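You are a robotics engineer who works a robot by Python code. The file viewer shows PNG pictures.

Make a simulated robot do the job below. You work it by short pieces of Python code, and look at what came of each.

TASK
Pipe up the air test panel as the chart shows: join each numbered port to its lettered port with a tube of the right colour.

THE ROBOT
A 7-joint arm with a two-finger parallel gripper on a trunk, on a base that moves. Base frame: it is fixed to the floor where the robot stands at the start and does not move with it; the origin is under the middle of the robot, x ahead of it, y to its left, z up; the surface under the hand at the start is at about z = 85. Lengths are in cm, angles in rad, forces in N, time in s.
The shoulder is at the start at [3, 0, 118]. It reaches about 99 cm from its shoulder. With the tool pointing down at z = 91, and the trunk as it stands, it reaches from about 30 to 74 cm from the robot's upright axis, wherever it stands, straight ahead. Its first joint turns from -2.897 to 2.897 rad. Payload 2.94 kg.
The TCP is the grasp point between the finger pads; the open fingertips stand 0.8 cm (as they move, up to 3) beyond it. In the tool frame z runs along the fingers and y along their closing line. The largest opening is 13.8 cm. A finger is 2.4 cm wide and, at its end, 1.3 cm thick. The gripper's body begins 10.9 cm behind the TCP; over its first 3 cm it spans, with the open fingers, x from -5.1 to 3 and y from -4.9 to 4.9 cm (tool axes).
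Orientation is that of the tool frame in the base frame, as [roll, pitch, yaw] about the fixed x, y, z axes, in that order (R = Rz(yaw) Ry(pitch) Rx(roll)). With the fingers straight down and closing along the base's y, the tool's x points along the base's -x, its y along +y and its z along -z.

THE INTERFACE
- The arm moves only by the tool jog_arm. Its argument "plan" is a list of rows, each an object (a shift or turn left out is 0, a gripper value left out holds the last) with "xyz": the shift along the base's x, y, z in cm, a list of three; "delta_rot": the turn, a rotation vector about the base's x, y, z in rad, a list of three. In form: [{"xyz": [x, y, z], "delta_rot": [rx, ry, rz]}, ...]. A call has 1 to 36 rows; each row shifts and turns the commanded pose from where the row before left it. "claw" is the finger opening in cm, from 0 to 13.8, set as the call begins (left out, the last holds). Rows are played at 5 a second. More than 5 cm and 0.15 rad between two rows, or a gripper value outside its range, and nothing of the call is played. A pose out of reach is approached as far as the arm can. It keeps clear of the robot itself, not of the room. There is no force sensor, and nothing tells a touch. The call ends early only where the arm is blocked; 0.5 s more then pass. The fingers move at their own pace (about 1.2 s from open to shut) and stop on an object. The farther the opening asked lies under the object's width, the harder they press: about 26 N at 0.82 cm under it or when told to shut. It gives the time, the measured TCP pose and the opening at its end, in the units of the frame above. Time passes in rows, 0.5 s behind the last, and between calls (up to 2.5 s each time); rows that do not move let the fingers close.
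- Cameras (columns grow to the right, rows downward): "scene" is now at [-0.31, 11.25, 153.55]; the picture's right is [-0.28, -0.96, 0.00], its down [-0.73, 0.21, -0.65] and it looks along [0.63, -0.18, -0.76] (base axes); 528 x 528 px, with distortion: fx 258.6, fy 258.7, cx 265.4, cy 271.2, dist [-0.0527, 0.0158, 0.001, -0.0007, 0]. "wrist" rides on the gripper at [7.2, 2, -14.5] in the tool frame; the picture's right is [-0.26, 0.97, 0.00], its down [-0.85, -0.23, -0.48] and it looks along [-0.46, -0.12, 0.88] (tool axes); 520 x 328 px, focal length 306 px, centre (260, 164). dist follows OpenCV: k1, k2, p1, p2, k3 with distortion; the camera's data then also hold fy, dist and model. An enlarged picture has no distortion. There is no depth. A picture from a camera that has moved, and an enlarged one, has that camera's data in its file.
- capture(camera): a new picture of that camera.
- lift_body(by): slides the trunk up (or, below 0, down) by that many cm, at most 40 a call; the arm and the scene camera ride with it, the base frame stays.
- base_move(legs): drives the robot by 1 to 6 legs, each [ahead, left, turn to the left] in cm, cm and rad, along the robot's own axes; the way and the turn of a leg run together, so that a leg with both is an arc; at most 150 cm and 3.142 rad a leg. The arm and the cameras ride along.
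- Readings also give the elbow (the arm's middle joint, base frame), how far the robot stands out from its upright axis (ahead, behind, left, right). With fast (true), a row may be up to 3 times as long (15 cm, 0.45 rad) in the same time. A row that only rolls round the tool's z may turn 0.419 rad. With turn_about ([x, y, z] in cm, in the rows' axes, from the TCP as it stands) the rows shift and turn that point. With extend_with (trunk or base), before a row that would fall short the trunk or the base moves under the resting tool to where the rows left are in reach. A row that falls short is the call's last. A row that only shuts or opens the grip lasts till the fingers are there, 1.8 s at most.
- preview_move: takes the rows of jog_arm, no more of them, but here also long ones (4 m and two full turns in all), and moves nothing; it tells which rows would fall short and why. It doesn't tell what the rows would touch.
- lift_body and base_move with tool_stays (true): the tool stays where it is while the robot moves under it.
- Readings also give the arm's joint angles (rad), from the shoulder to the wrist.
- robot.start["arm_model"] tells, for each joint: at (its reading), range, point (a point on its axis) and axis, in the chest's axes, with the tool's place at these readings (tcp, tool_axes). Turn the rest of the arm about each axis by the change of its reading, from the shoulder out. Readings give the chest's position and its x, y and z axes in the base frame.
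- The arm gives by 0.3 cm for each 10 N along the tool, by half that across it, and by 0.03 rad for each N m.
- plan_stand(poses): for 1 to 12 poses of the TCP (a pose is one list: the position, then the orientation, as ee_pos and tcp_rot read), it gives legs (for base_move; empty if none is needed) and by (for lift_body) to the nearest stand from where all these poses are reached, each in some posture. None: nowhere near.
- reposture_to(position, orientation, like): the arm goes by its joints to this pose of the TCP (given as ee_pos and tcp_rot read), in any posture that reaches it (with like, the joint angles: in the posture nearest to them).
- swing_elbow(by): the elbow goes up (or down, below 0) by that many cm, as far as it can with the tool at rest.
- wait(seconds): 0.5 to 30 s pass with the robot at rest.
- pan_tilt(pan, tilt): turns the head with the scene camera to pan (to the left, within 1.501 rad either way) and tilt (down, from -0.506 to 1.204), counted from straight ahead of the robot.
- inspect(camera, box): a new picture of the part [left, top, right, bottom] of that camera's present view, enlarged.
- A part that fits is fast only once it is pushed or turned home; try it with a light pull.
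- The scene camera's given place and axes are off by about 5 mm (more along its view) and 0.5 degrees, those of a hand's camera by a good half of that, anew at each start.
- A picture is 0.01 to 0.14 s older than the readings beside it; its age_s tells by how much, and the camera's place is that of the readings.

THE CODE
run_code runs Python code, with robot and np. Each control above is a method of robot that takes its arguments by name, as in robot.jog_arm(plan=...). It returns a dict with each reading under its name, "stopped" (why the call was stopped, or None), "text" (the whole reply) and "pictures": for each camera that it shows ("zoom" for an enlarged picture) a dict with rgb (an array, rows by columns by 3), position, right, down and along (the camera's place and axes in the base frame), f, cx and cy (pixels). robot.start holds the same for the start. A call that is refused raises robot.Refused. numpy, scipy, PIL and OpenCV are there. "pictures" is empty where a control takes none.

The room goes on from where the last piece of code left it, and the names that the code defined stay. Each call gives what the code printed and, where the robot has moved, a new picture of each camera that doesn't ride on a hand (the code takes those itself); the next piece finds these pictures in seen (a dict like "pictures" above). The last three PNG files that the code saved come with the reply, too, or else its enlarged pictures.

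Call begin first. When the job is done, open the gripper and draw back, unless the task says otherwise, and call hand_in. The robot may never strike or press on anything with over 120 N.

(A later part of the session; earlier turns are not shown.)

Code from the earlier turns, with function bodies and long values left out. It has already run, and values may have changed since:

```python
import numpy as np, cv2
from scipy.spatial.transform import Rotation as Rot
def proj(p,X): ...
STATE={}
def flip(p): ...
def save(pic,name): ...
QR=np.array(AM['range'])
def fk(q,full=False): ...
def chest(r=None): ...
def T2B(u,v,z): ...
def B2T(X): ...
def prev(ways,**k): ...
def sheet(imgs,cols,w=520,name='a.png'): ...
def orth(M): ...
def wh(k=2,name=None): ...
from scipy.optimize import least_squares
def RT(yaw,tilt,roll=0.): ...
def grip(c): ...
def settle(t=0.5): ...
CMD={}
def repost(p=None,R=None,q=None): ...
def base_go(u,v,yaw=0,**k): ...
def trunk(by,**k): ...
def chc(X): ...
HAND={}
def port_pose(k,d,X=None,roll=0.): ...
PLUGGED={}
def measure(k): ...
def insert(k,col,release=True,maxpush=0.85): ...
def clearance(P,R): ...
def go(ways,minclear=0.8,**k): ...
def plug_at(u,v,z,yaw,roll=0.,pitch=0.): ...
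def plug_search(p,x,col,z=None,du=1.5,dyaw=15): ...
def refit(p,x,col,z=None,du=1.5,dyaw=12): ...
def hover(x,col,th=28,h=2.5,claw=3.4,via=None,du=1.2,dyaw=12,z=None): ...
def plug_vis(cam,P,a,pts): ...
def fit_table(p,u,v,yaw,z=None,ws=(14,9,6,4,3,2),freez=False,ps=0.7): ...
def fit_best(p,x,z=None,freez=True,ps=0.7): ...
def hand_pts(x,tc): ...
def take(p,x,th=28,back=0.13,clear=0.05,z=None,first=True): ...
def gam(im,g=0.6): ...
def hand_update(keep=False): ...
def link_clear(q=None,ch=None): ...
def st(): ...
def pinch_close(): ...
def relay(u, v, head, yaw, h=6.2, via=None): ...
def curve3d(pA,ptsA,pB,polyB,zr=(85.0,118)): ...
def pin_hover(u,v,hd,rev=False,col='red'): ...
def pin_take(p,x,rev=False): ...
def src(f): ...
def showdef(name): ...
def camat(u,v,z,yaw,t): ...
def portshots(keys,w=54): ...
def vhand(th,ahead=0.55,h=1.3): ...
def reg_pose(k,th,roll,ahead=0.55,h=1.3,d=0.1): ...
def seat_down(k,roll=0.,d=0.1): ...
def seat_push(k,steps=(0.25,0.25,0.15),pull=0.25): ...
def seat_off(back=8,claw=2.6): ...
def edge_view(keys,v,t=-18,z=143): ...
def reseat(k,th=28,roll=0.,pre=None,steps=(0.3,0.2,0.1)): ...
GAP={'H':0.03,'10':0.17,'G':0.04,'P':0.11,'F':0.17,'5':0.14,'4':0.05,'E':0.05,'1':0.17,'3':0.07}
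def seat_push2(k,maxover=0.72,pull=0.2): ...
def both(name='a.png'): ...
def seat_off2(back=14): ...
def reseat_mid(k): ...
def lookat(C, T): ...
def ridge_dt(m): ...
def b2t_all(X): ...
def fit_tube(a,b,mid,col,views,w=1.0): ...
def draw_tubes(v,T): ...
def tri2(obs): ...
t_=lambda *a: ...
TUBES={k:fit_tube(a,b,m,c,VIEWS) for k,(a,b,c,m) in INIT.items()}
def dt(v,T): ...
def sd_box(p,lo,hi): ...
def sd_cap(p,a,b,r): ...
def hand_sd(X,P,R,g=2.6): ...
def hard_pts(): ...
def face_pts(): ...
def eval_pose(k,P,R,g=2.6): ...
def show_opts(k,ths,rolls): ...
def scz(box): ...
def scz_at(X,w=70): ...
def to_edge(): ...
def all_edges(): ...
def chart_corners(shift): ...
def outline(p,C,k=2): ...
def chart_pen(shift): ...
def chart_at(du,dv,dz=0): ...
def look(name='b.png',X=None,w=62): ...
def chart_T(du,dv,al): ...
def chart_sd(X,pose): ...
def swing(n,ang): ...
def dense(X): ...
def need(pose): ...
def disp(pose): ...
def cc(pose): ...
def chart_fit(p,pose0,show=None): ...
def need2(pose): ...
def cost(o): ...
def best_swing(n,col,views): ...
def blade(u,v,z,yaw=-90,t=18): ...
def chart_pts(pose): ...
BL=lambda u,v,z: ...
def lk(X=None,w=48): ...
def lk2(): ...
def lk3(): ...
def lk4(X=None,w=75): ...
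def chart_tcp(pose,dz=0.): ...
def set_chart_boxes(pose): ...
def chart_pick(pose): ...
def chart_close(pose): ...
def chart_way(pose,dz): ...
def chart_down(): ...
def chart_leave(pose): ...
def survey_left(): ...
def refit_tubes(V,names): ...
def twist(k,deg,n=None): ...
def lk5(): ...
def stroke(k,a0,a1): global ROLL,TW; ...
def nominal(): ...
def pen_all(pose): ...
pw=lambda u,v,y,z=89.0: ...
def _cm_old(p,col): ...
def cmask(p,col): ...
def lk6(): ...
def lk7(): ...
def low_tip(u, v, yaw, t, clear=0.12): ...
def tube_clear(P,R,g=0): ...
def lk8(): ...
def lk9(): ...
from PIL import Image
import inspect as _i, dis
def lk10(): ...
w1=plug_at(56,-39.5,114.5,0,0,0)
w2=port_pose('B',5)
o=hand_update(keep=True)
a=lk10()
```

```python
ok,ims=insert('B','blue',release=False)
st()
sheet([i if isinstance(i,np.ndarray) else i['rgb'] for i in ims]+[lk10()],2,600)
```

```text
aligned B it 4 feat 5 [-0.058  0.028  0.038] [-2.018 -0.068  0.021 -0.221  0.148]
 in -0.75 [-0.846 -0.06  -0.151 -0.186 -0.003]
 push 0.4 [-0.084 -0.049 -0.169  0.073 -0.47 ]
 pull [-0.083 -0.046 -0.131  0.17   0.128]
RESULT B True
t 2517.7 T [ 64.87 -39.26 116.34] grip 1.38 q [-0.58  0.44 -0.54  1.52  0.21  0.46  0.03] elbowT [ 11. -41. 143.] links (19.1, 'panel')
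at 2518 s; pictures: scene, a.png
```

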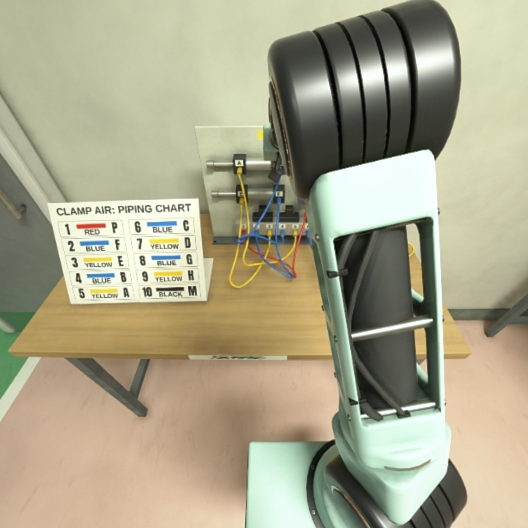

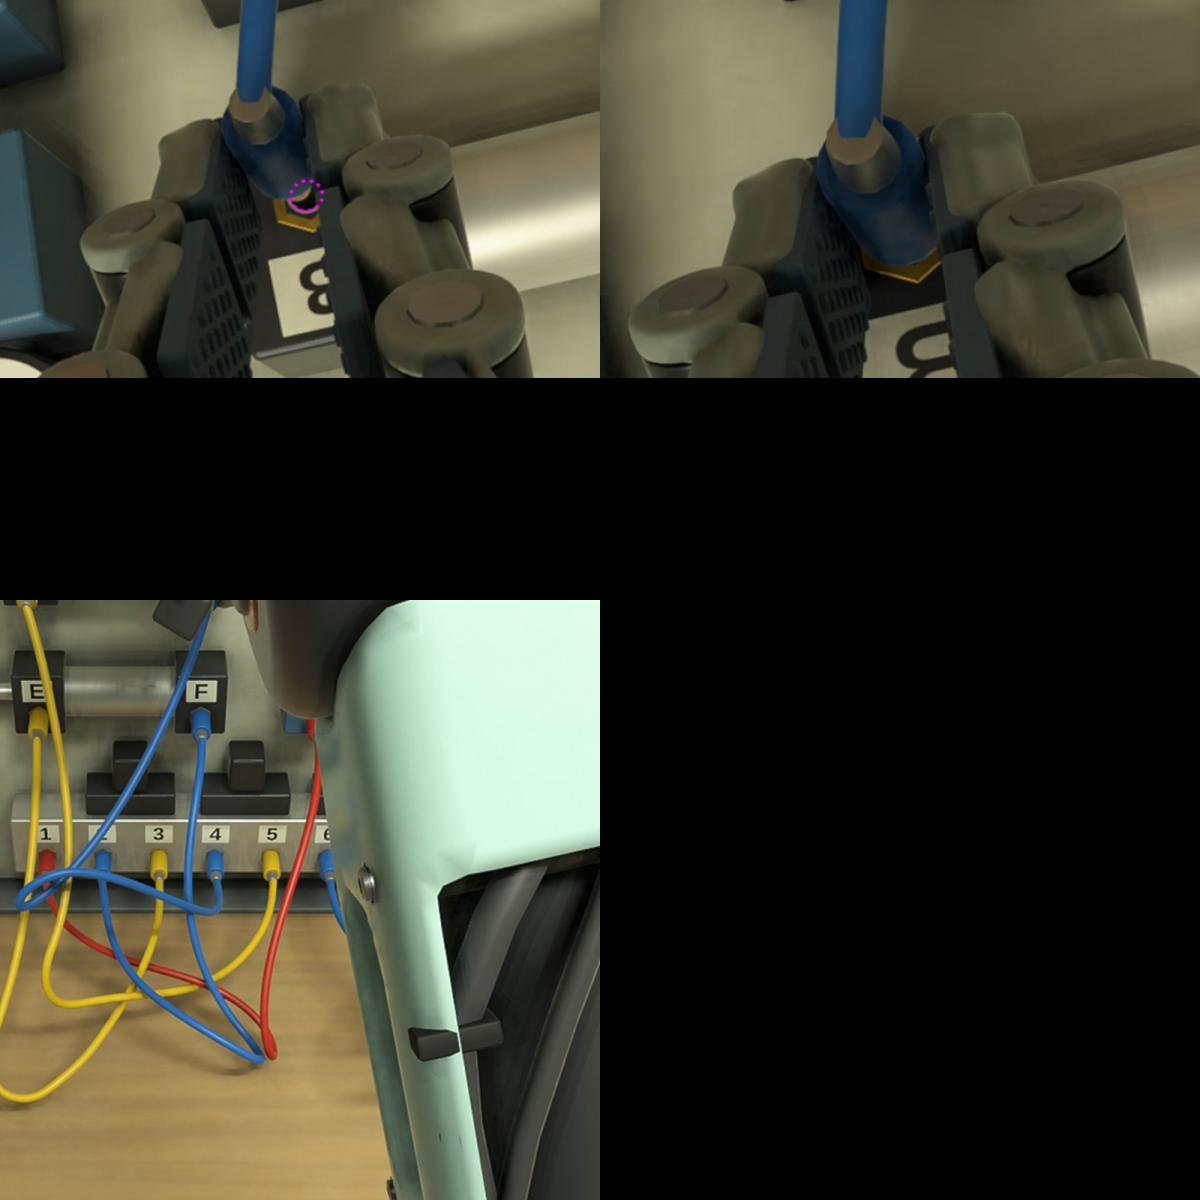

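```python
PLUGGED['B']='blue'
H_SAVE={k:v for k,v in HAND.items()}
for th in (35,45,55):
    for roll in (-45,-36,-25,0,25,36,45):
        P,R=reg_pose('B',th,roll,d=0)
        print(th,roll,eval_pose('B',P,R), clearance(P,R))
HAND.clear(); HAND.update(H_SAVE)
print(vhand(45) if True else None)
dis.dis(stroke)
save(wh(),'a.png')
```

```text
35 -45 (np.float64(2.2927165536497465), {}) (4.3, 'panel', 0)
35 -36 (np.float64(2.3407118191839063), {}) (4.2, 'panel', 0)
35 -25 (np.float64(2.409775731547902), {}) (4.2, 'panel', 0)
35 0 (np.float64(2.433557973114216), {}) (4.2, 'panel', 0)
35 25 (np.float64(2.3594891732879395), {}) (4.1, 'panel', 0)
35 36 (np.float64(2.343151626043563), {}) (4.1, 'panel', 0)
35 45 (np.float64(2.2864614046882132), {}) (4.1, 'panel', 0)
45 -45 (np.float64(2.6433685774925384), {}) (5.6, 'panel', 0)
45 -36 (np.float64(2.708494094164195), {}) (5.6, 'panel', 0)
45 -25 (np.float64(2.721579986964874), {}) (5.5, 'panel', 0)
45 0 (np.float64(2.678632497099166), {}) (5.5, 'panel', 0)
45 25 (np.float64(2.652658260119036), {}) (5.5, 'panel', 0)
45 36 (np.float64(2.7107073525880856), {}) (5.4, 'panel', 0)
45 45 (np.float64(2.6376776573619964), {}) (5.4, 'panel', 0)
55 -45 (np.float64(2.92643713570067), {}) (6.6, 'panel', 0)
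55 -36 (np.float64(3.015909975952191), {}) (6.6, 'panel', 0)
55 -25 (np.float64(2.934529203141927), {}) (6.6, 'panel', 0)
55 0 (np.float64(2.8317121329724717), {}) (6.6, 'panel', 0)
55 25 (np.float64(2.8662171009487176), {}) (6.5, 'panel', 0)
55 36 (np.float64(2.969445228807344), {}) (6.5, 'panel', 0)
55 45 (np.float64(2.921132440453669), {}) (6.5, 'panel', 0)
[ -1.308  -0.035   3.6   -45.      0.   ]
  1           RESUME                   0

  3           LOAD_GLOBAL              1 (abs + NULL)
              LOAD_FAST                1 (a0)
              LOAD_GLOBAL              2 (ROLL)
              BINARY_OP               10 (-)
              CALL                     1
              LOAD_CONST               1 (0.5)
              COMPARE_OP             148 (bool(>))
              POP_JUMP_IF_FALSE       97 (to L1)
              LOAD_GLOBAL              5 (grip + NULL)
              LOAD_CONST               2 (2.3)
              CALL                     1
              POP_TOP
              LOAD_GLOBAL              7 (twist + NULL)
              LOAD_FAST_LOAD_FAST      1 (k, a0)
              LOAD_GLOBAL              2 (ROLL)
              BINARY_OP               10 (-)
              LOAD_GLOBAL              9 (int + NULL)
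              LOAD_GLOBAL             10 (np)
              LOAD_ATTR               13 (ceil + NULL|self)
              LOAD_GLOBAL              1 (abs + NULL)
              LOAD_FAST                1 (a0)
              LOAD_GLOBAL              2 (ROLL)
              BINARY_OP               10 (-)
              CALL                     1
              LOAD_CONST               3 (6)
              BINARY_OP               11 (/)
              CALL                     1
              CALL                     1
              LOAD_CONST               4 (('n',))
              CALL_KW                  3
              POP_TOP
              LOAD_GLOBAL              5 (grip + NULL)
              LOAD_CONST               5 (0)
              CALL                     1
              POP_TOP
              LOAD_GLOBAL             15 (settle + NULL)
              LOAD_CONST               1 (0.5)
              CALL                     1
              POP_TOP

  4   L1:     LOAD_CONST               6 (1.25)
              LOAD_GLOBAL             16 (STATE)
              LOAD_CONST               7 ('grip')
              BINARY_SUBSCR
              SWAP                     2
              COPY                     2
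              COMPARE_OP              18 (bool(<))
              POP_JUMP_IF_FALSE        6 (to L2)
              LOAD_CONST               8 (1.6)
              COMPARE_OP              18 (bool(<))
              POP_JUMP_IF_TRUE        13 (to L4)
              JUMP_FORWARD             1 (to L3)
      L2:     POP_TOP
      L3:     LOAD_GLOBAL             19 (RuntimeError + NULL)
              LOAD_CONST               7 ('grip')
              CALL                     1
              RAISE_VARARGS            1

  5   L4:     LOAD_GLOBAL              7 (twist + NULL)
              LOAD_FAST_LOAD_FAST      2 (k, a1)
              LOAD_FAST                1 (a0)
              BINARY_OP               10 (-)
              LOAD_GLOBAL              9 (int + NULL)
              LOAD_GLOBAL             10 (np)
              LOAD_ATTR               13 (ceil + NULL|self)
              LOAD_GLOBAL              1 (abs + NULL)
              LOAD_FAST_LOAD_FAST     33 (a1, a0)
              BINARY_OP               10 (-)
              CALL                     1
              LOAD_CONST               9 (4)
              BINARY_OP               11 (/)
              CALL                     1
              CALL                     1
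              LOAD_CONST               4 (('n',))
              CALL_KW                  3
              POP_TOP
              LOAD_FAST                2 (a1)
              STORE_GLOBAL             1 (ROLL)
              LOAD_GLOBAL             20 (TW)
              LOAD_FAST_LOAD_FAST     33 (a1, a0)
              BINARY_OP               10 (-)
              BINARY_OP               13 (+=)
              STORE_GLOBAL            10 (TW)
              LOAD_GLOBAL             23 (print + NULL)
              LOAD_GLOBAL             20 (TW)
              LOAD_GLOBAL             25 (measure + NULL)
              LOAD_FAST                0 (k)
              CALL                     1
              LOAD_GLOBAL             27 (link_clear + NULL)
              CALL                     0
              CALL                     3
              POP_TOP
              RETURN_CONST             0 (None)
at 2518 s; pictures: a.png
```

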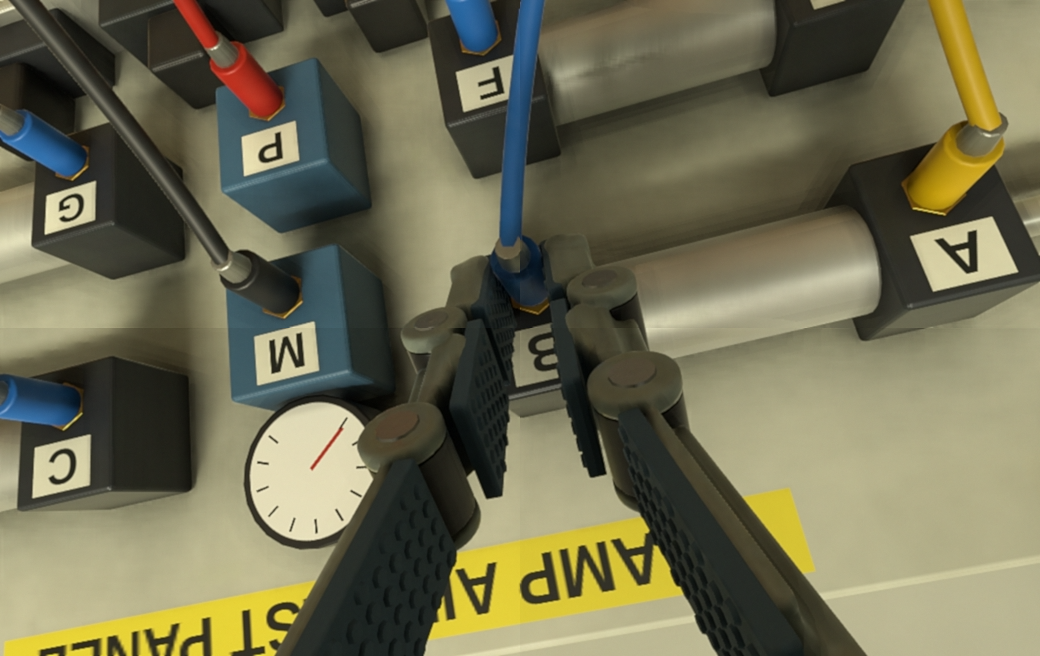

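```python
grip(2.4)
P,R=reg_pose('B',52,0,d=0)
print(B2T(P),B2T(CMD['p']))
go([(P,R)],step=0.6,astep=0.04,quiet=True)
seat_down('B',0,d=0)
GAP['B']=0.08
res=seat_push2('B')
print(type(res)); st()
ims=res if isinstance(res,list) else [x for x in res if isinstance(x,list)][0]
sheet([i if isinstance(i,np.ndarray) else i['rgb'] for i in ims]+[lk10()],2,600)
```

```text
[ 64.427 -39.302 115.465] [ 64.885 -39.441 116.413]
 at [ 0.019  0.115 -0.037  0.061  0.026]
 at [ 0.017 -0.035  0.003 -0.022  0.032]
 grip 1.4
 closed [ 0.021 -0.026 -0.005 -0.009  0.03 ]
 push 0.4 [-0.     0.001 -0.004  0.097 -0.288]
 push 0.52 [ 0.005  0.001 -0.006  0.063 -0.366]
 push 0.64 [ 0.052 -0.    -0.009 -0.031 -0.486]
 push 0.76 [ 0.117  0.    -0.01  -0.105 -0.502]
 pull [ 0.115 -0.001 -0.001  0.039  0.151]
<class 'list'>
t 2529.9 T [ 64.51 -39.41 115.45] grip 1.4 q [-0.62  0.4  -0.55  1.67  0.2   0.22  0.04] elbowT [ 10. -41. 144.] links (20.4, 'panel')
at 2530 s; pictures: scene, a.png
```

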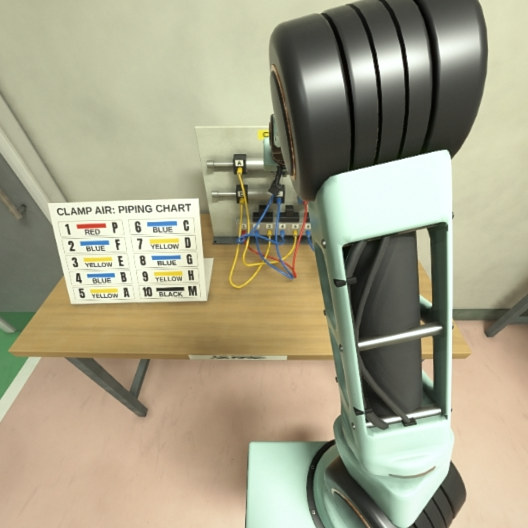

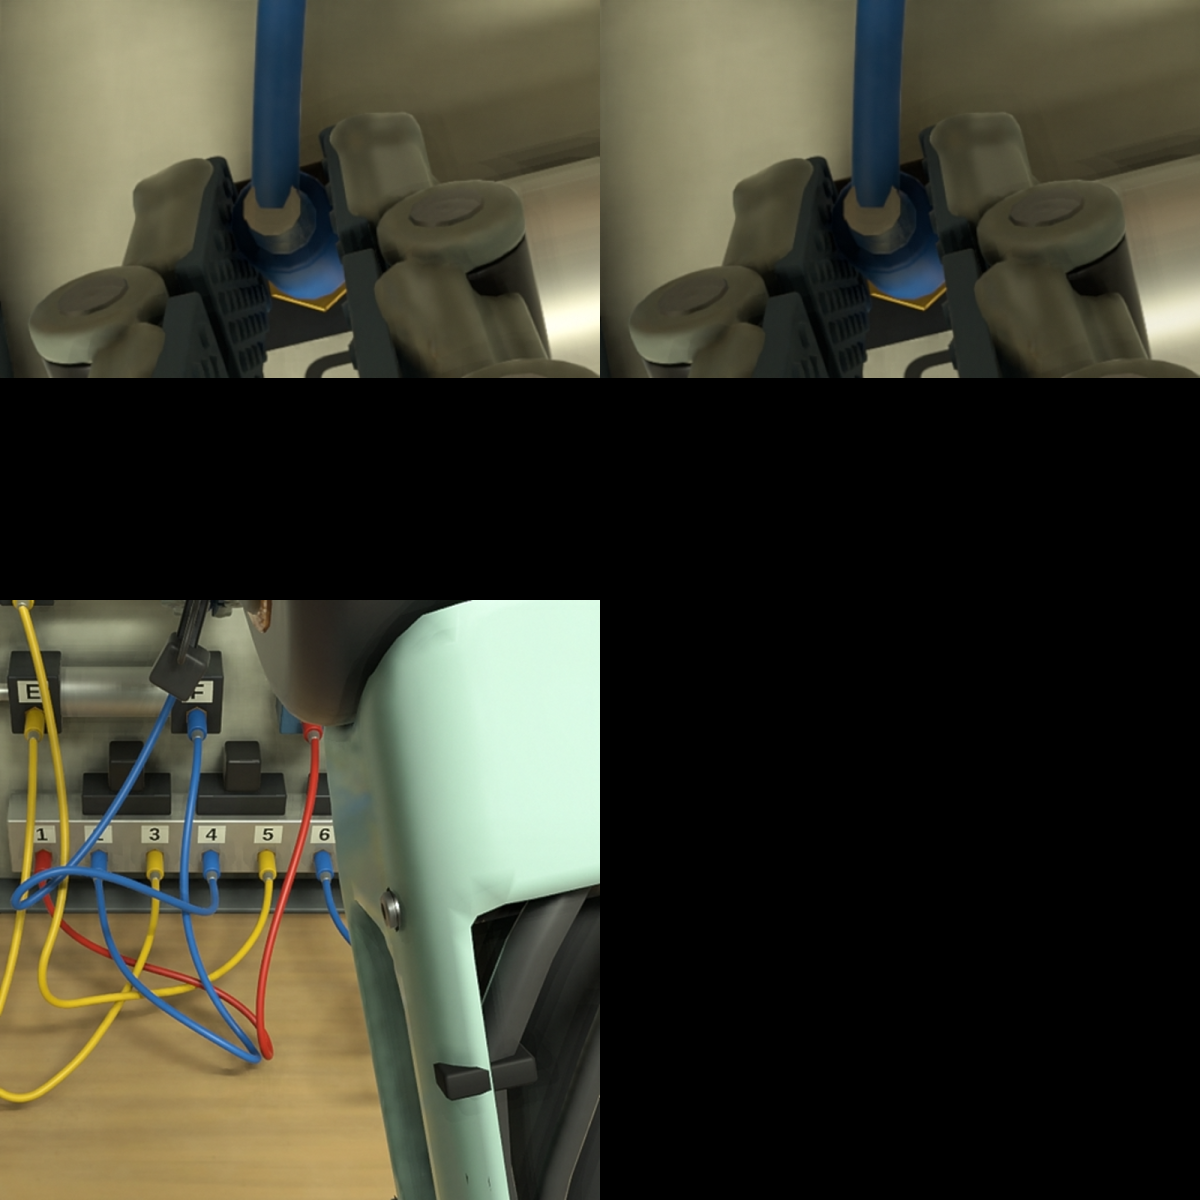

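```python
seat_off(back=6)
trunk(-14,tool_stays=True)
base_go(-10,-54,tool_stays=True)
st()
P,R=reg_pose('B',42,0,d=0)
for roll in (-36,0,36):
    P_,R_=reg_pose('B',42,roll,d=0)
    print(roll,prev([(P_,R_)]))
def lk11(): return cv2.resize(scz_at(T2B(52,-41,101),70),(800,800),interpolation=cv2.INTER_CUBIC)
Image.fromarray(lk11()).save('a.png')
```

```text
trunk left [-20.1, 25.3] None
base [-10.49 -53.41   0.78] None tcp [ 58.333 -39.31  119.26 ]
t 2537.5 T [ 58.33 -39.34 119.28] grip 2.6 q [-0.95  0.3  -0.87  1.34  0.1   0.7   0.16] elbowT [  3. -45. 132.] links (26.6, 'table')
-36 every row is in reach
0 every row is in reach
36 every row is in reach
at 2538 s; pictures: scene, a.png
```

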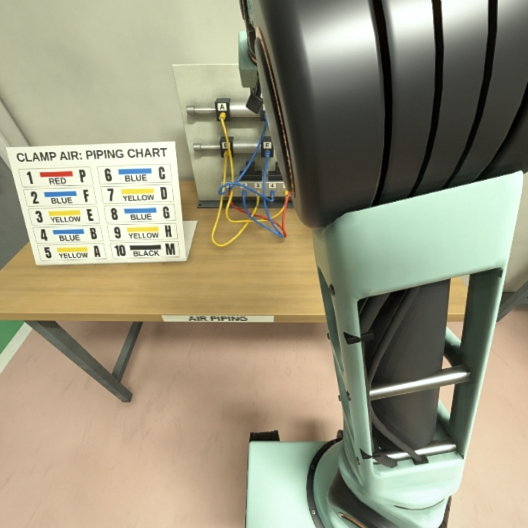

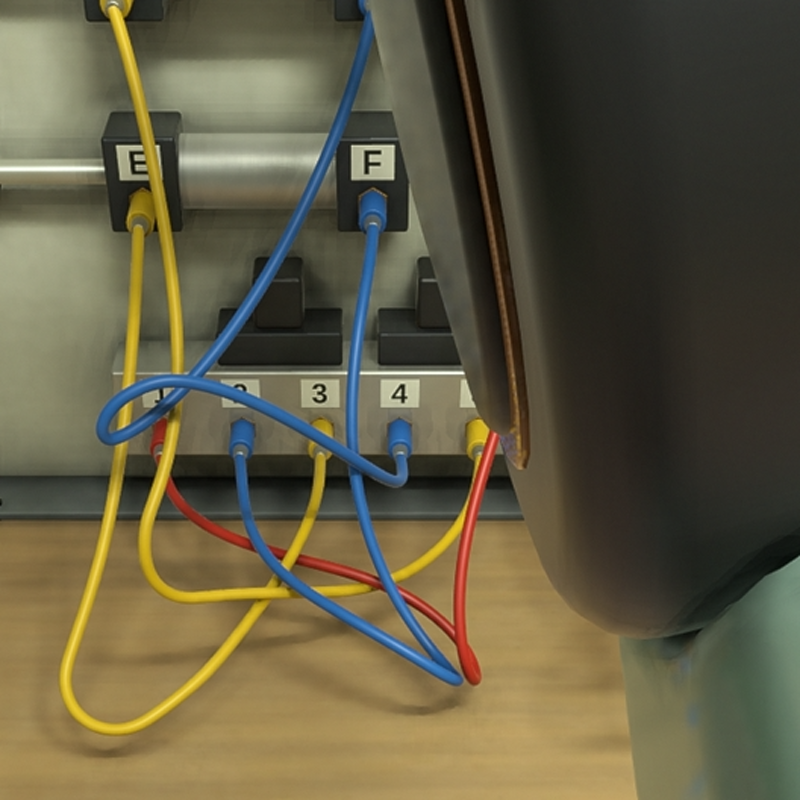

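```python
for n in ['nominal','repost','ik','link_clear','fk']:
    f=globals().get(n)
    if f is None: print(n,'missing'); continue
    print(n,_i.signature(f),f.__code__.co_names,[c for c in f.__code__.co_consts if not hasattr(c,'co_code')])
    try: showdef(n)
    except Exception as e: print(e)
Image.fromarray(lk11()).save('a.png')
```

```text
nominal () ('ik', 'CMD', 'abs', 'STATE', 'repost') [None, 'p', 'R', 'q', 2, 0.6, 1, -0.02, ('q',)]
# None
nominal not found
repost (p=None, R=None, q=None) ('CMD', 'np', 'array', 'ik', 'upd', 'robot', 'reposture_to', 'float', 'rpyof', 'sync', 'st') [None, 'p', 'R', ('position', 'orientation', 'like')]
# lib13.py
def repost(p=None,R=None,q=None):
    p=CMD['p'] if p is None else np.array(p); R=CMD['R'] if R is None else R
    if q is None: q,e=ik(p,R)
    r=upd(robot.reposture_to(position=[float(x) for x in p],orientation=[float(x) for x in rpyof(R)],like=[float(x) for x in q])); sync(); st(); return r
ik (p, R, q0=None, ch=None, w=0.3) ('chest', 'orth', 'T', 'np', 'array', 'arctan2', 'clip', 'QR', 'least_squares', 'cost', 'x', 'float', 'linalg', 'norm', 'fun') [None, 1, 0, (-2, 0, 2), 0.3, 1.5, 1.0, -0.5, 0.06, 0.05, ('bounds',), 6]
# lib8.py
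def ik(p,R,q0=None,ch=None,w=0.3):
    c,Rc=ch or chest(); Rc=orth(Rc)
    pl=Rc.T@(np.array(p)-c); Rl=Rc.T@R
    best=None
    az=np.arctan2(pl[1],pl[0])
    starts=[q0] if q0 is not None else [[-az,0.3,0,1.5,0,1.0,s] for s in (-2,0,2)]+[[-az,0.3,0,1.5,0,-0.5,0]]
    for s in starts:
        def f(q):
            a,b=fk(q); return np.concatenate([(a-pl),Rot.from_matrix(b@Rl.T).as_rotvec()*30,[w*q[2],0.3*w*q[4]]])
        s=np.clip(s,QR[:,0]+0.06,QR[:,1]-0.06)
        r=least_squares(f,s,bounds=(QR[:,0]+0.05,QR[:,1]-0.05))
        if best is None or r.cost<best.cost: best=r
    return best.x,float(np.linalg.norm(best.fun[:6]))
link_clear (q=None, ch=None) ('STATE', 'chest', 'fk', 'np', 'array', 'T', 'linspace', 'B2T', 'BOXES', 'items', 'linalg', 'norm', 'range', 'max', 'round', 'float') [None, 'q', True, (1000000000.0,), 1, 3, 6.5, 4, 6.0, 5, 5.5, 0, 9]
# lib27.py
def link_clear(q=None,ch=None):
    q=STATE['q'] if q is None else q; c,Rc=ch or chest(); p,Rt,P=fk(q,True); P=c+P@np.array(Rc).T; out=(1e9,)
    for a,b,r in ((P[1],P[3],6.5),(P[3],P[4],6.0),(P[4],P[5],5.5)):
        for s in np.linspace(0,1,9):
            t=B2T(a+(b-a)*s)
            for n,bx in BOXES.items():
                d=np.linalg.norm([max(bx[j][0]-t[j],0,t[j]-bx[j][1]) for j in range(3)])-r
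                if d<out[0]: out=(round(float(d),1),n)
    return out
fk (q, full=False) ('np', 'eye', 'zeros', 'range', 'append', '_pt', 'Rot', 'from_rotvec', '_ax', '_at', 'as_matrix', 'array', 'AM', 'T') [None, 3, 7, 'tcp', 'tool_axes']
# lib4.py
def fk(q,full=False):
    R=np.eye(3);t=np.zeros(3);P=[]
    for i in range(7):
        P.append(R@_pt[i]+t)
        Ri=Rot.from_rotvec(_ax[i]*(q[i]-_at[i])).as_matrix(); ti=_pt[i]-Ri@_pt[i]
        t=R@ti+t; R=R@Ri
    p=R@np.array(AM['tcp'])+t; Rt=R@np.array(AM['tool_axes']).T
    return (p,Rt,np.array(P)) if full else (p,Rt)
at 2538 s; pictures: a.png
```

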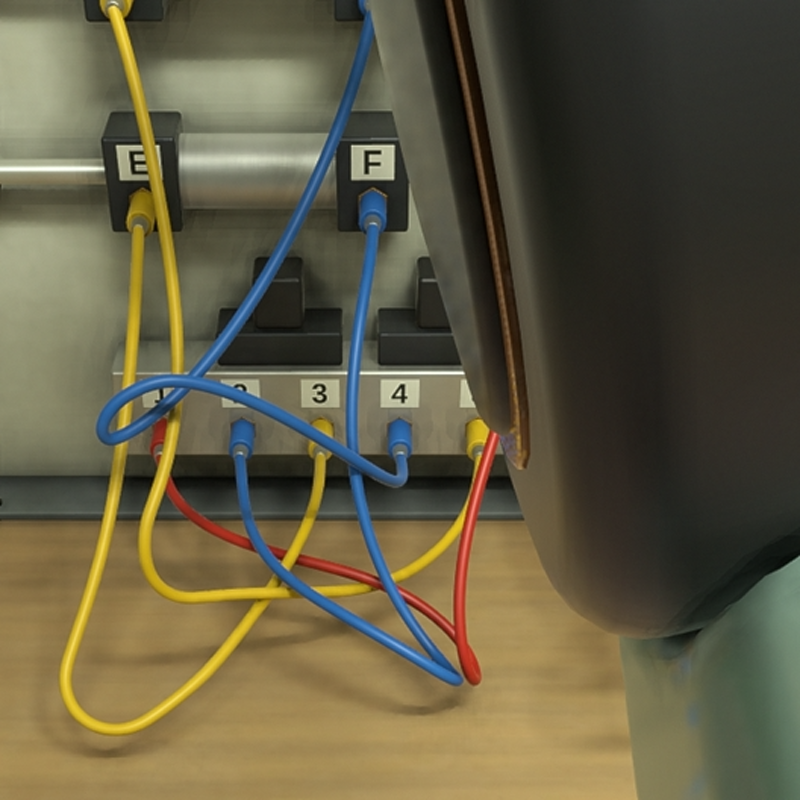

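```python
def ik3(p,R,q3,q0):
    c,Rc=chest(); Rc=orth(Rc); pl=Rc.T@(np.array(p)-c); Rl=Rc.T@R
    def f(q):
        a,b=fk(q); return np.concatenate([(a-pl),Rot.from_matrix(b@Rl.T).as_rotvec()*30,[3*(q[2]-q3)]])
    r=least_squares(f,np.clip(q0,QR[:,0]+0.06,QR[:,1]-0.06),bounds=(QR[:,0]+0.05,QR[:,1]-0.05))
    return r.x,float(np.linalg.norm(r.fun[:6]))
P,R=reg_pose('B',42,0,d=0)
Pf=P-12*R[:,2]+np.array([0,0,3.])
go([(Pf,R)],step=2,quiet=True)
base_go(-10,-44,tool_stays=True)
c,Rc=chest()
for q3 in (0,0.5,0.9):
    q,e=ik3(CMD['p'],CMD['R'],q3,[0.3,0.3,q3,1.4,0,0.7,0])
    print(q3,q.round(2),e,B2T(c+np.array(Rc)@fk(q,True)[2][3]).round(1),link_clear(q))
q,e=ik3(CMD['p'],CMD['R'],0.6,[0.3,0.3,0.6,1.4,0,0.7,0])
st()
Image.fromarray(lk11()).save('a.png')
```

```text
base [ -9.64 -43.8    0.95] None tcp [ 56.422 -39.08  127.77 ]
0 [-0.08  0.31  0.    0.86 -0.06  1.24  0.08] 2.152637589509429e-14 [  7.4 -42.5 131.3] (26.1, 'table')
0.5 [ 0.21  0.34  0.5   0.86 -0.31  1.25  0.19] 6.929114162574139e-13 [  8.  -45.2 131.1] (26.1, 'table')
0.9 [ 0.42  0.4   0.9   0.86 -0.54  1.29  0.28] 2.551134123680039e-14 [  8.9 -47.6 130.4] (26.1, 'table')
t 2542.2 T [ 56.43 -39.05 127.75] grip 2.6 q [-0.52  0.37 -0.75  0.86  0.33  1.26 -0.08] elbowT [  8. -38. 130.] links (26.1, 'table')
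at 2542 s; pictures: scene, a.png
```

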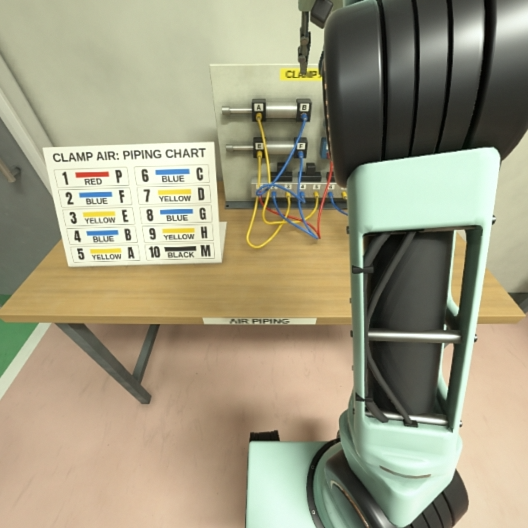

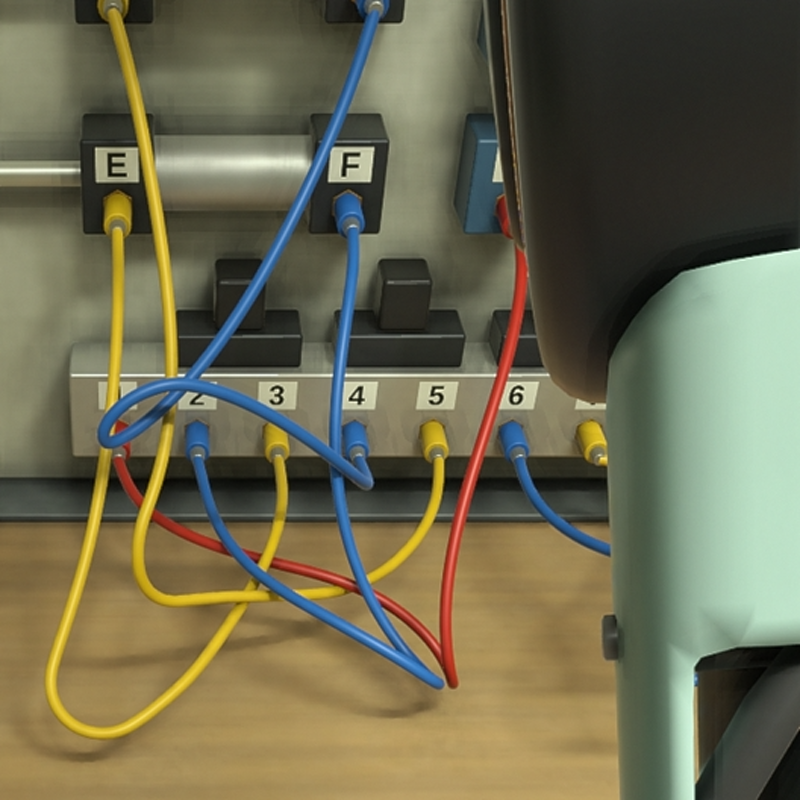

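```python
go([(CMD['p']+T2B(-9,0,0)-T2B(0,0,0),None)],step=3,quiet=True)
q,e=ik3(CMD['p'],CMD['R'],0.85,[0.3,0.3,0.6,1.4,0,0.7,0])
q0=np.array(STATE['q']); c,Rc=chest()
for s in np.linspace(0,1,6): print(B2T(c+np.array(Rc)@fk(q0+(q-q0)*s)[0]).round(1))
repost(q=q)
P,R=reg_pose('B',42,0,d=0)
go([(P-12*R[:,2]+np.array([0,0,2.]),R),(P-4*R[:,2],R)],step=2,quiet=True)
st()
sheet([lk11(),wh()['rgb']],2,700)
```

```text
[ 47.3 -39.4 128.1]
[ 47.5 -39.3 127.8]
[ 47.6 -39.2 127.6]
[ 47.6 -39.2 127.5]
[ 47.6 -39.1 127.5]
[ 47.5 -39.1 127.7]
t 2547.4 T [ 47.42 -39.01 127.57] grip 2.6 q [ 0.49  0.02  0.63  1.24 -0.11  1.16  0.13] elbowT [ -3. -44. 134.] links (26.1, 'table')
t 2550.0 T [ 62.08 -39.26 118.75] grip 2.6 q [ 0.28  0.44  0.58  1.02 -0.41  1.04  0.25] elbowT [ 11. -47. 130.] links (22.1, 'panel')
at 2550 s; pictures: scene, a.png
```

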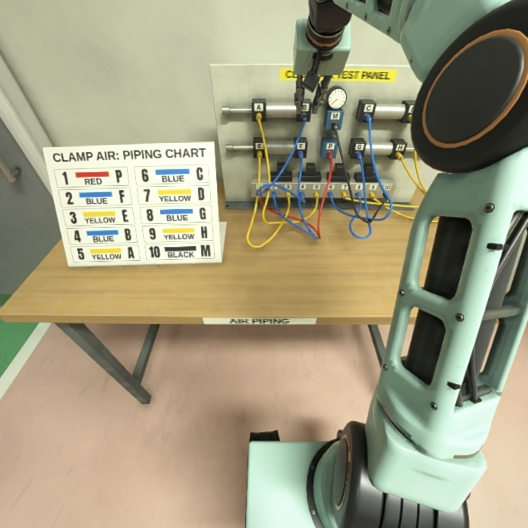

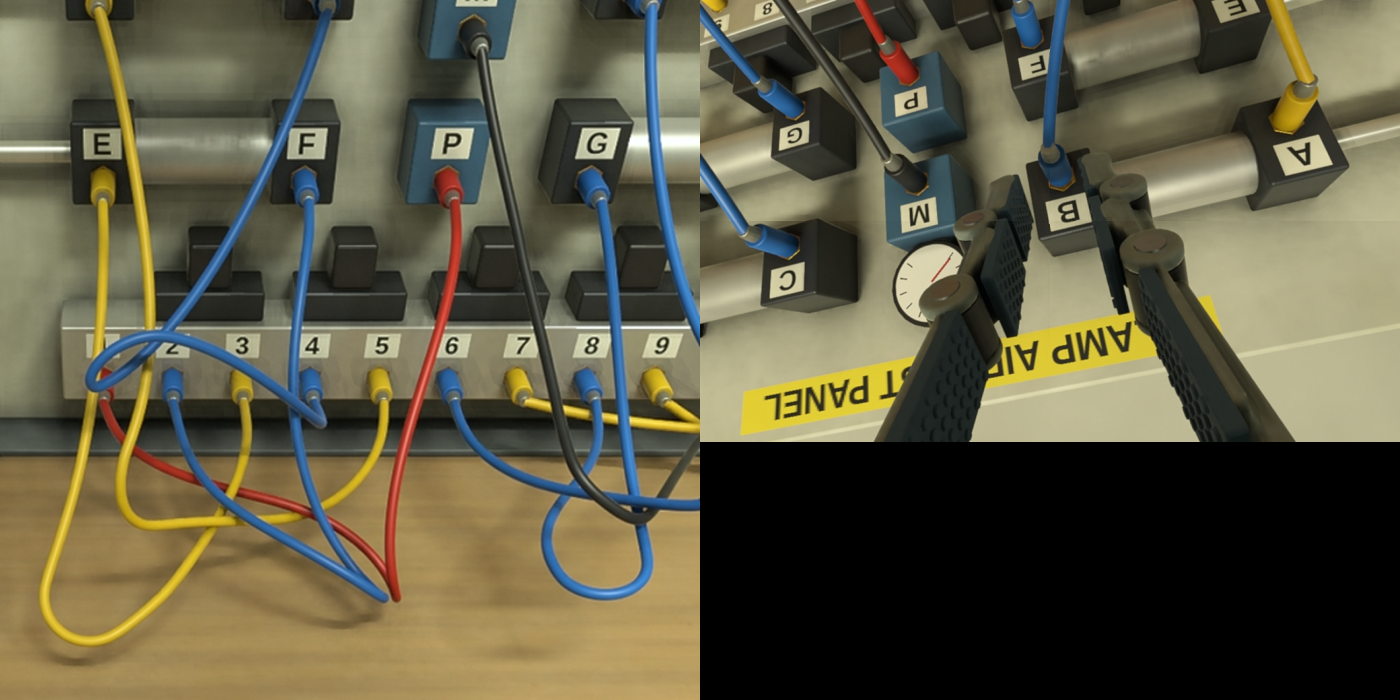

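```python
seat_down('B',0,d=0)
grip(0); settle(0.5); print(STATE['grip'],measure('B'))
AXP=CMD['p']+CMD['R']@HAND['x'][:3]
ROLL=0; TW=0
ims=[lk11()]
stroke('B',0,32); ims.append(lk11())
stroke('B',-34,32); ims.append(lk11())
st()
sheet(ims+[wh()['rgb']],2,600)
```

```text
at [-0.085 -0.083 -0.019  0.136 -0.112]
 at [ 0.027 -0.021  0.12  -0.439  0.404]
1.44 [ 0.026 -0.019  0.107 -0.429  0.39 ]
32 [-0.015 -0.083  0.083 -0.392  0.228] (17.3, 'panel')
98 [ 0.009 -0.008 -0.031 -0.203 -0.194] (17.1, 'panel')
t 2568.2 T [ 64.57 -40.17 115.5 ] grip 1.38 q [0.62 0.56 0.84 1.1  0.03 0.85 0.18] elbowT [ 12. -54. 127.] links (17.1, 'panel')
at 2568 s; pictures: scene, a.png
```

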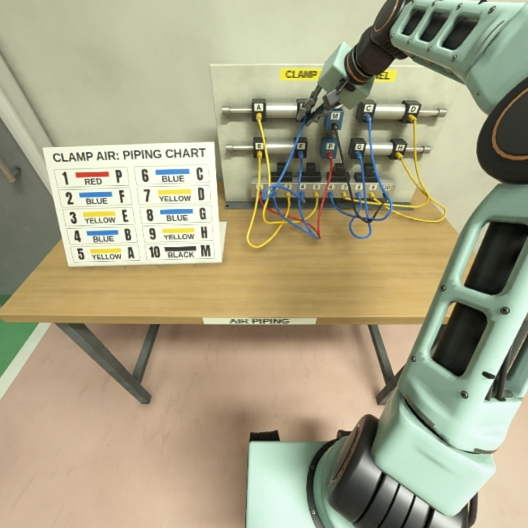

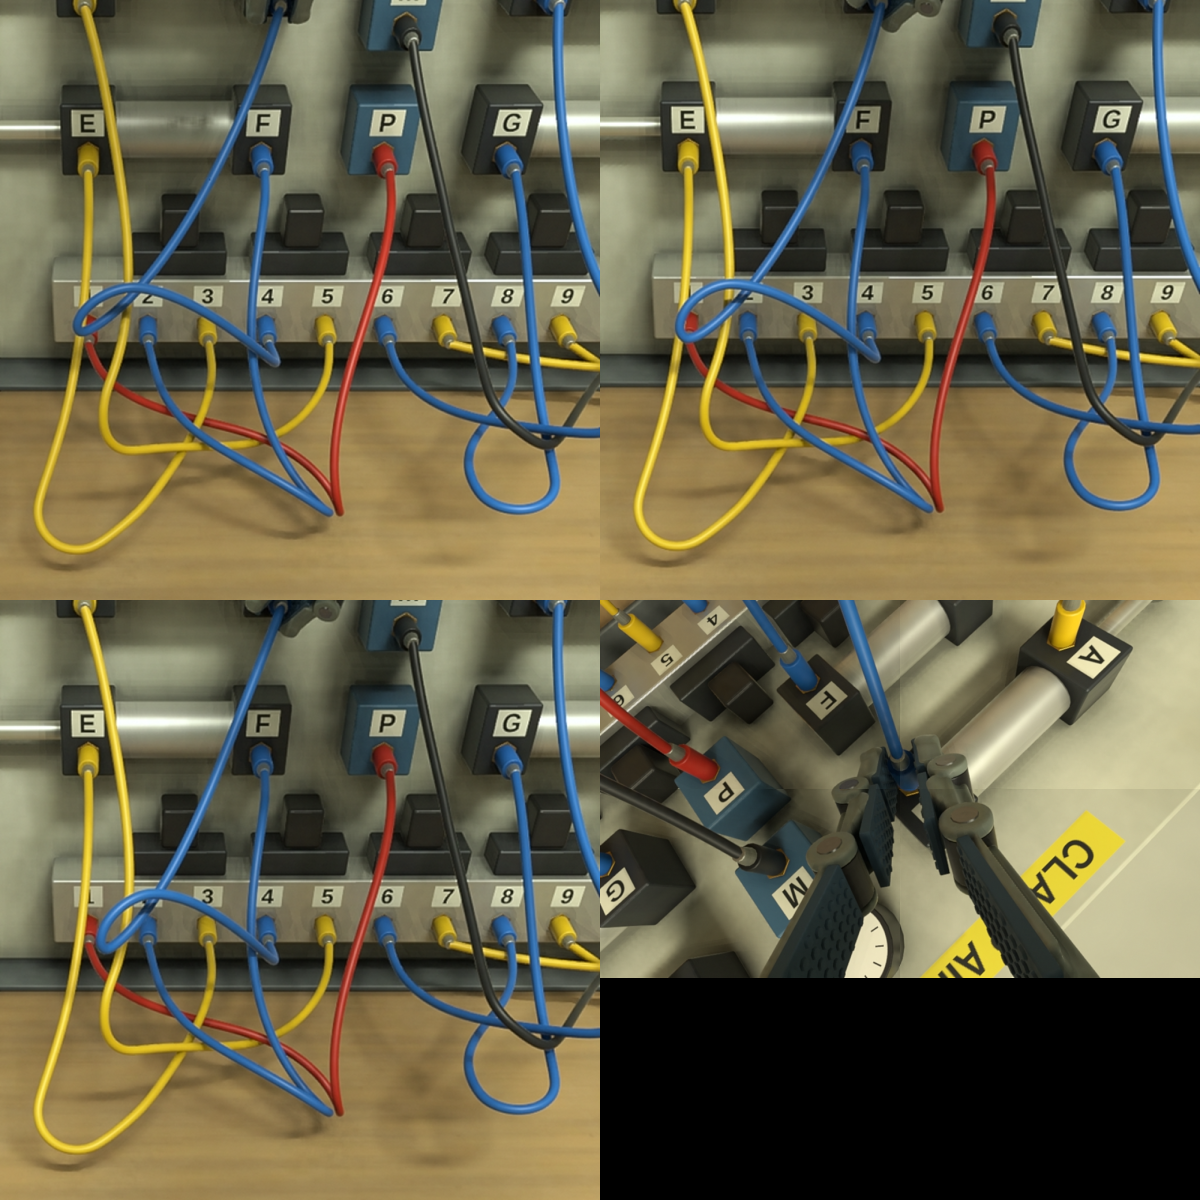

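```python
showdef('survey'); showdef('lookat')
seat_off(back=10)
st()
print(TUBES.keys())
for k,X in TUBES.items():
    T=np.array([B2T(x) for x in X]); i=T[:,0].argmin(); print(k,len(X),T[i].round(1), np.linalg.norm(np.diff(T,axis=0),axis=1).sum().round(1))
print([B2T(x).round(1) for x in cc((0,0,0))])
Image.fromarray(lk11()).save('a.png')
```

```text
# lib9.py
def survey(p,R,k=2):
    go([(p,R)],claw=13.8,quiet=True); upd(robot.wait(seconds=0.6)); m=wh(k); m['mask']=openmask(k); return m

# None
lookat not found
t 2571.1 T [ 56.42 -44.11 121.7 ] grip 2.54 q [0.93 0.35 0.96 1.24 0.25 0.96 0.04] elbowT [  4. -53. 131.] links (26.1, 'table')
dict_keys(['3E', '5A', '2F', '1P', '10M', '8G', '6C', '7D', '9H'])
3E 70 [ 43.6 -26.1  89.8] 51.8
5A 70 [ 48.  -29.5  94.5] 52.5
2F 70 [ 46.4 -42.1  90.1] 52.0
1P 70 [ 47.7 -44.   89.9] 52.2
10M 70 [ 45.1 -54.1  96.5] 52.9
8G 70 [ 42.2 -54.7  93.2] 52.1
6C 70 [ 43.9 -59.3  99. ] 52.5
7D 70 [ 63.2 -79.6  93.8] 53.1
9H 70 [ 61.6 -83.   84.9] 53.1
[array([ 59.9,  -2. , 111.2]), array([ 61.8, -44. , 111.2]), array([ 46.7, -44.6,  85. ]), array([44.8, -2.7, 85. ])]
at 2571 s; pictures: scene, a.png
```

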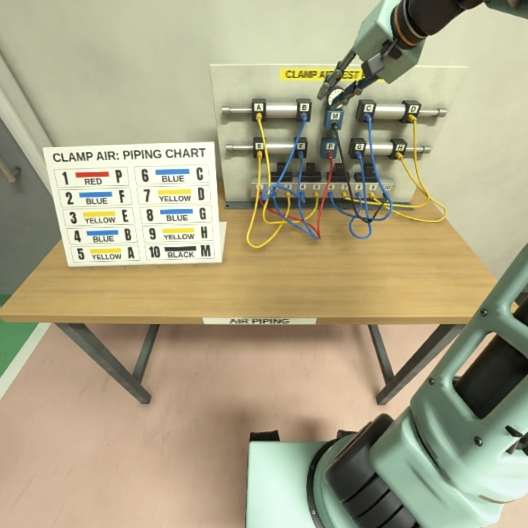

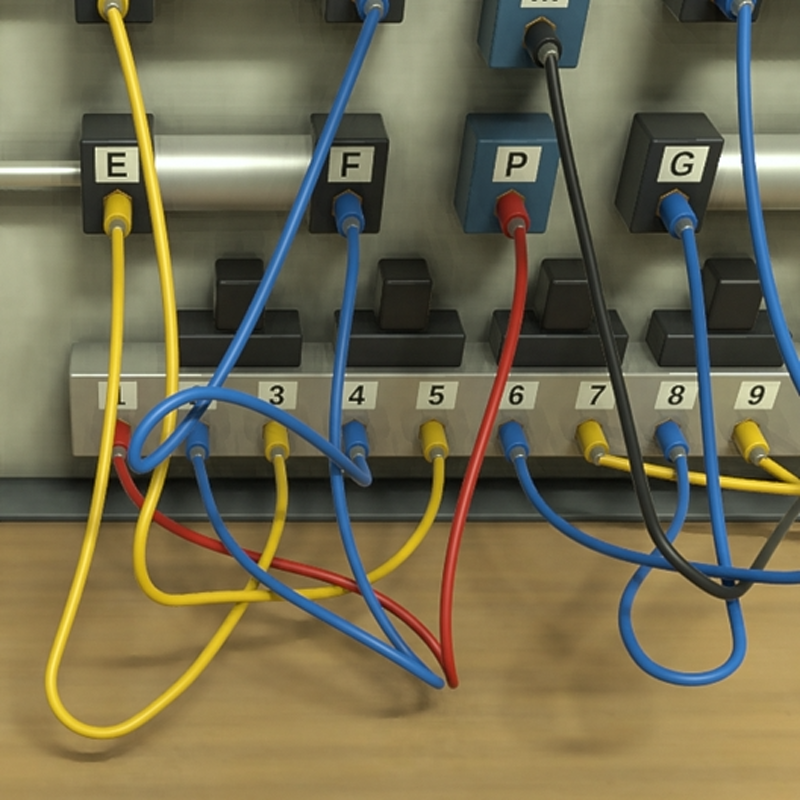

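```python
go([(T2B(48,-42,128),RT(0,35))],step=2.5,quiet=True)
trunk(14,tool_stays=True)
base_go(-7,-42,tool_stays=True)
st()
V=survey_left()
st()
sheet([flip(v['rgb']) if False else v['rgb'][::-1,::-1] for v in V],2,750)
```

```text
trunk left [-34.0, 11.3] None
base [ -8.31 -42.96   0.95] None tcp [ 48.071 -42.069 127.86 ]
t 2577.3 T [ 48.1  -42.13 127.77] grip 2.54 q [ 0.84 -0.03  0.83  1.63  0.03  0.92  0.  ] elbowT [ -3. -42. 148.] links (32.8, 'table')
t 2588.7 T [ 45.25 -56.66 117.76] grip 13.81 q [ 1.24  1.17  1.99  1.44 -1.03  1.68 -0.41] elbowT [  9. -73. 127.] links (28.6, 'panel')
at 2589 s; pictures: scene, a.png
```

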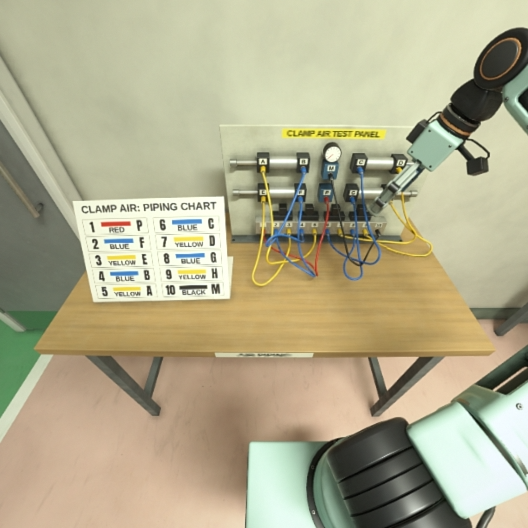

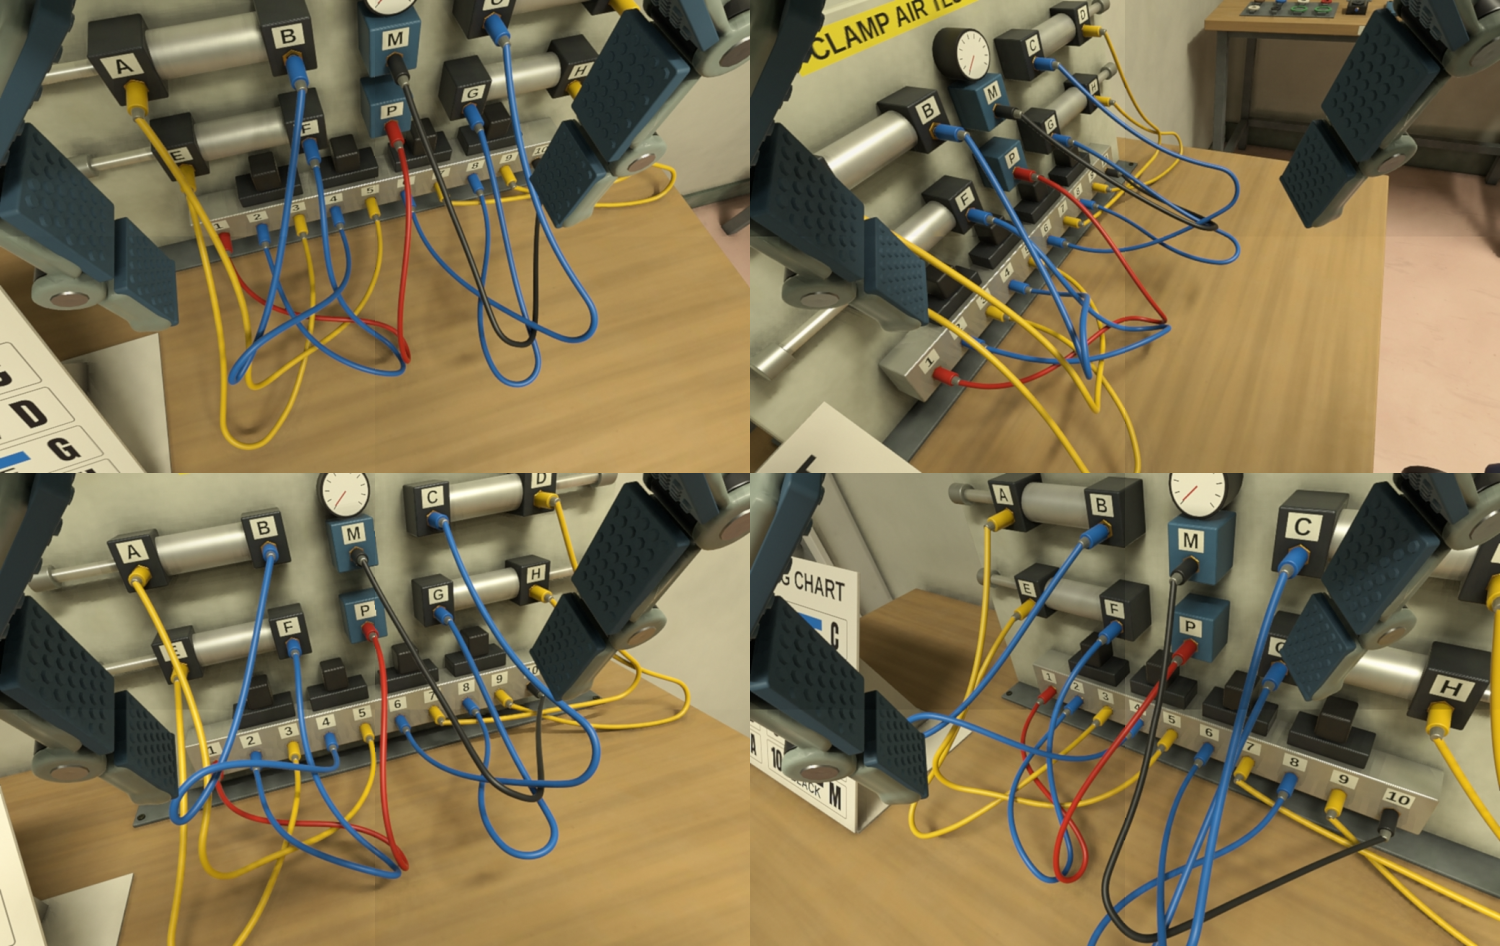

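```python
def ray_(v,x,y):
    H,W=v['rgb'].shape[:2]; X=W-1-x*W/750; Y=H-1-y*W/750
    d=np.array(v['along'])+np.array(v['right'])*(X-v['cx'])/v['f']+np.array(v['down'])*(Y-v['cy'])/v['f']
    return np.array(v['position']),d/np.linalg.norm(d)
def tri_(obs):
    A=np.zeros((3,3));b=np.zeros(3)
    for i,x,y in obs:
        c,d=ray_(V[i],x,y); M=np.eye(3)-np.outer(d,d); A+=M;b+=M@c
    return np.linalg.solve(A,b)
print(B2T(tri_([(0,235,380),(1,338,378),(2,176,347)])).round(1))
print(np.array(TUBES['2F'][:2]))
```

```text
[ 47.9 -28.6 100.5]
[[ 70.371 -15.16   91.109]
 [ 69.677 -15.448  91.055]]
at 2589 s; pictures: none, as the robot has not moved
```

```python
mids=[T2B(*m) for m in [(60,-38.5,92.5),(54,-38.5,96),(49,-35,101),(46,-31,103),(47.9,-28.6,100.5),(52,-31,101),(57,-35,107),(62,-38,112)]]
out=fit_tube('4','B',mids,'blue',V)
print(type(out), [type(o) for o in out] if isinstance(out,tuple) else None)
X=out[0] if isinstance(out,tuple) else out
print(np.array([B2T(x) for x in X])[::4].round(1), np.linalg.norm(np.diff(X,axis=0),axis=1).sum())
def drawT(V,Xs):
    o=[]
    for v in V:
        im=v['rgb'].copy()
        for X in Xs:
            for u in proj(v,X):
                if np.all(np.abs(u)<3000): cv2.circle(im,(int(u[0]),int(u[1])),2,(255,0,255),-1)
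        o.append(im[::-1,::-1])
    return o
sheet(drawT(V,[X]),2,750)
```

```text
<class 'numpy.ndarray'> None
[[ 64.7 -40.9  91.1]
 [ 61.5 -40.2  91.3]
 [ 58.7 -38.8  92.3]
 [ 56.5 -38.6  94.5]
 [ 54.6 -38.2  96.9]
 [ 52.9 -36.9  99. ]
 [ 51.6 -34.9 101.1]
 [ 50.3 -32.4 102. ]
 [ 48.5 -29.8 101.1]
 [ 48.3 -29.  100.1]
 [ 50.  -30.4 100.4]
 [ 52.  -32.1 101.8]
 [ 53.9 -33.4 103.8]
 [ 55.9 -34.7 105.7]
 [ 57.9 -35.8 107.6]
 [ 59.9 -36.9 109.6]
 [ 62.  -38.  111.6]
 [ 64.2 -39.1 113.5]] 51.39613863718341
at 2589 s; pictures: a.png
```

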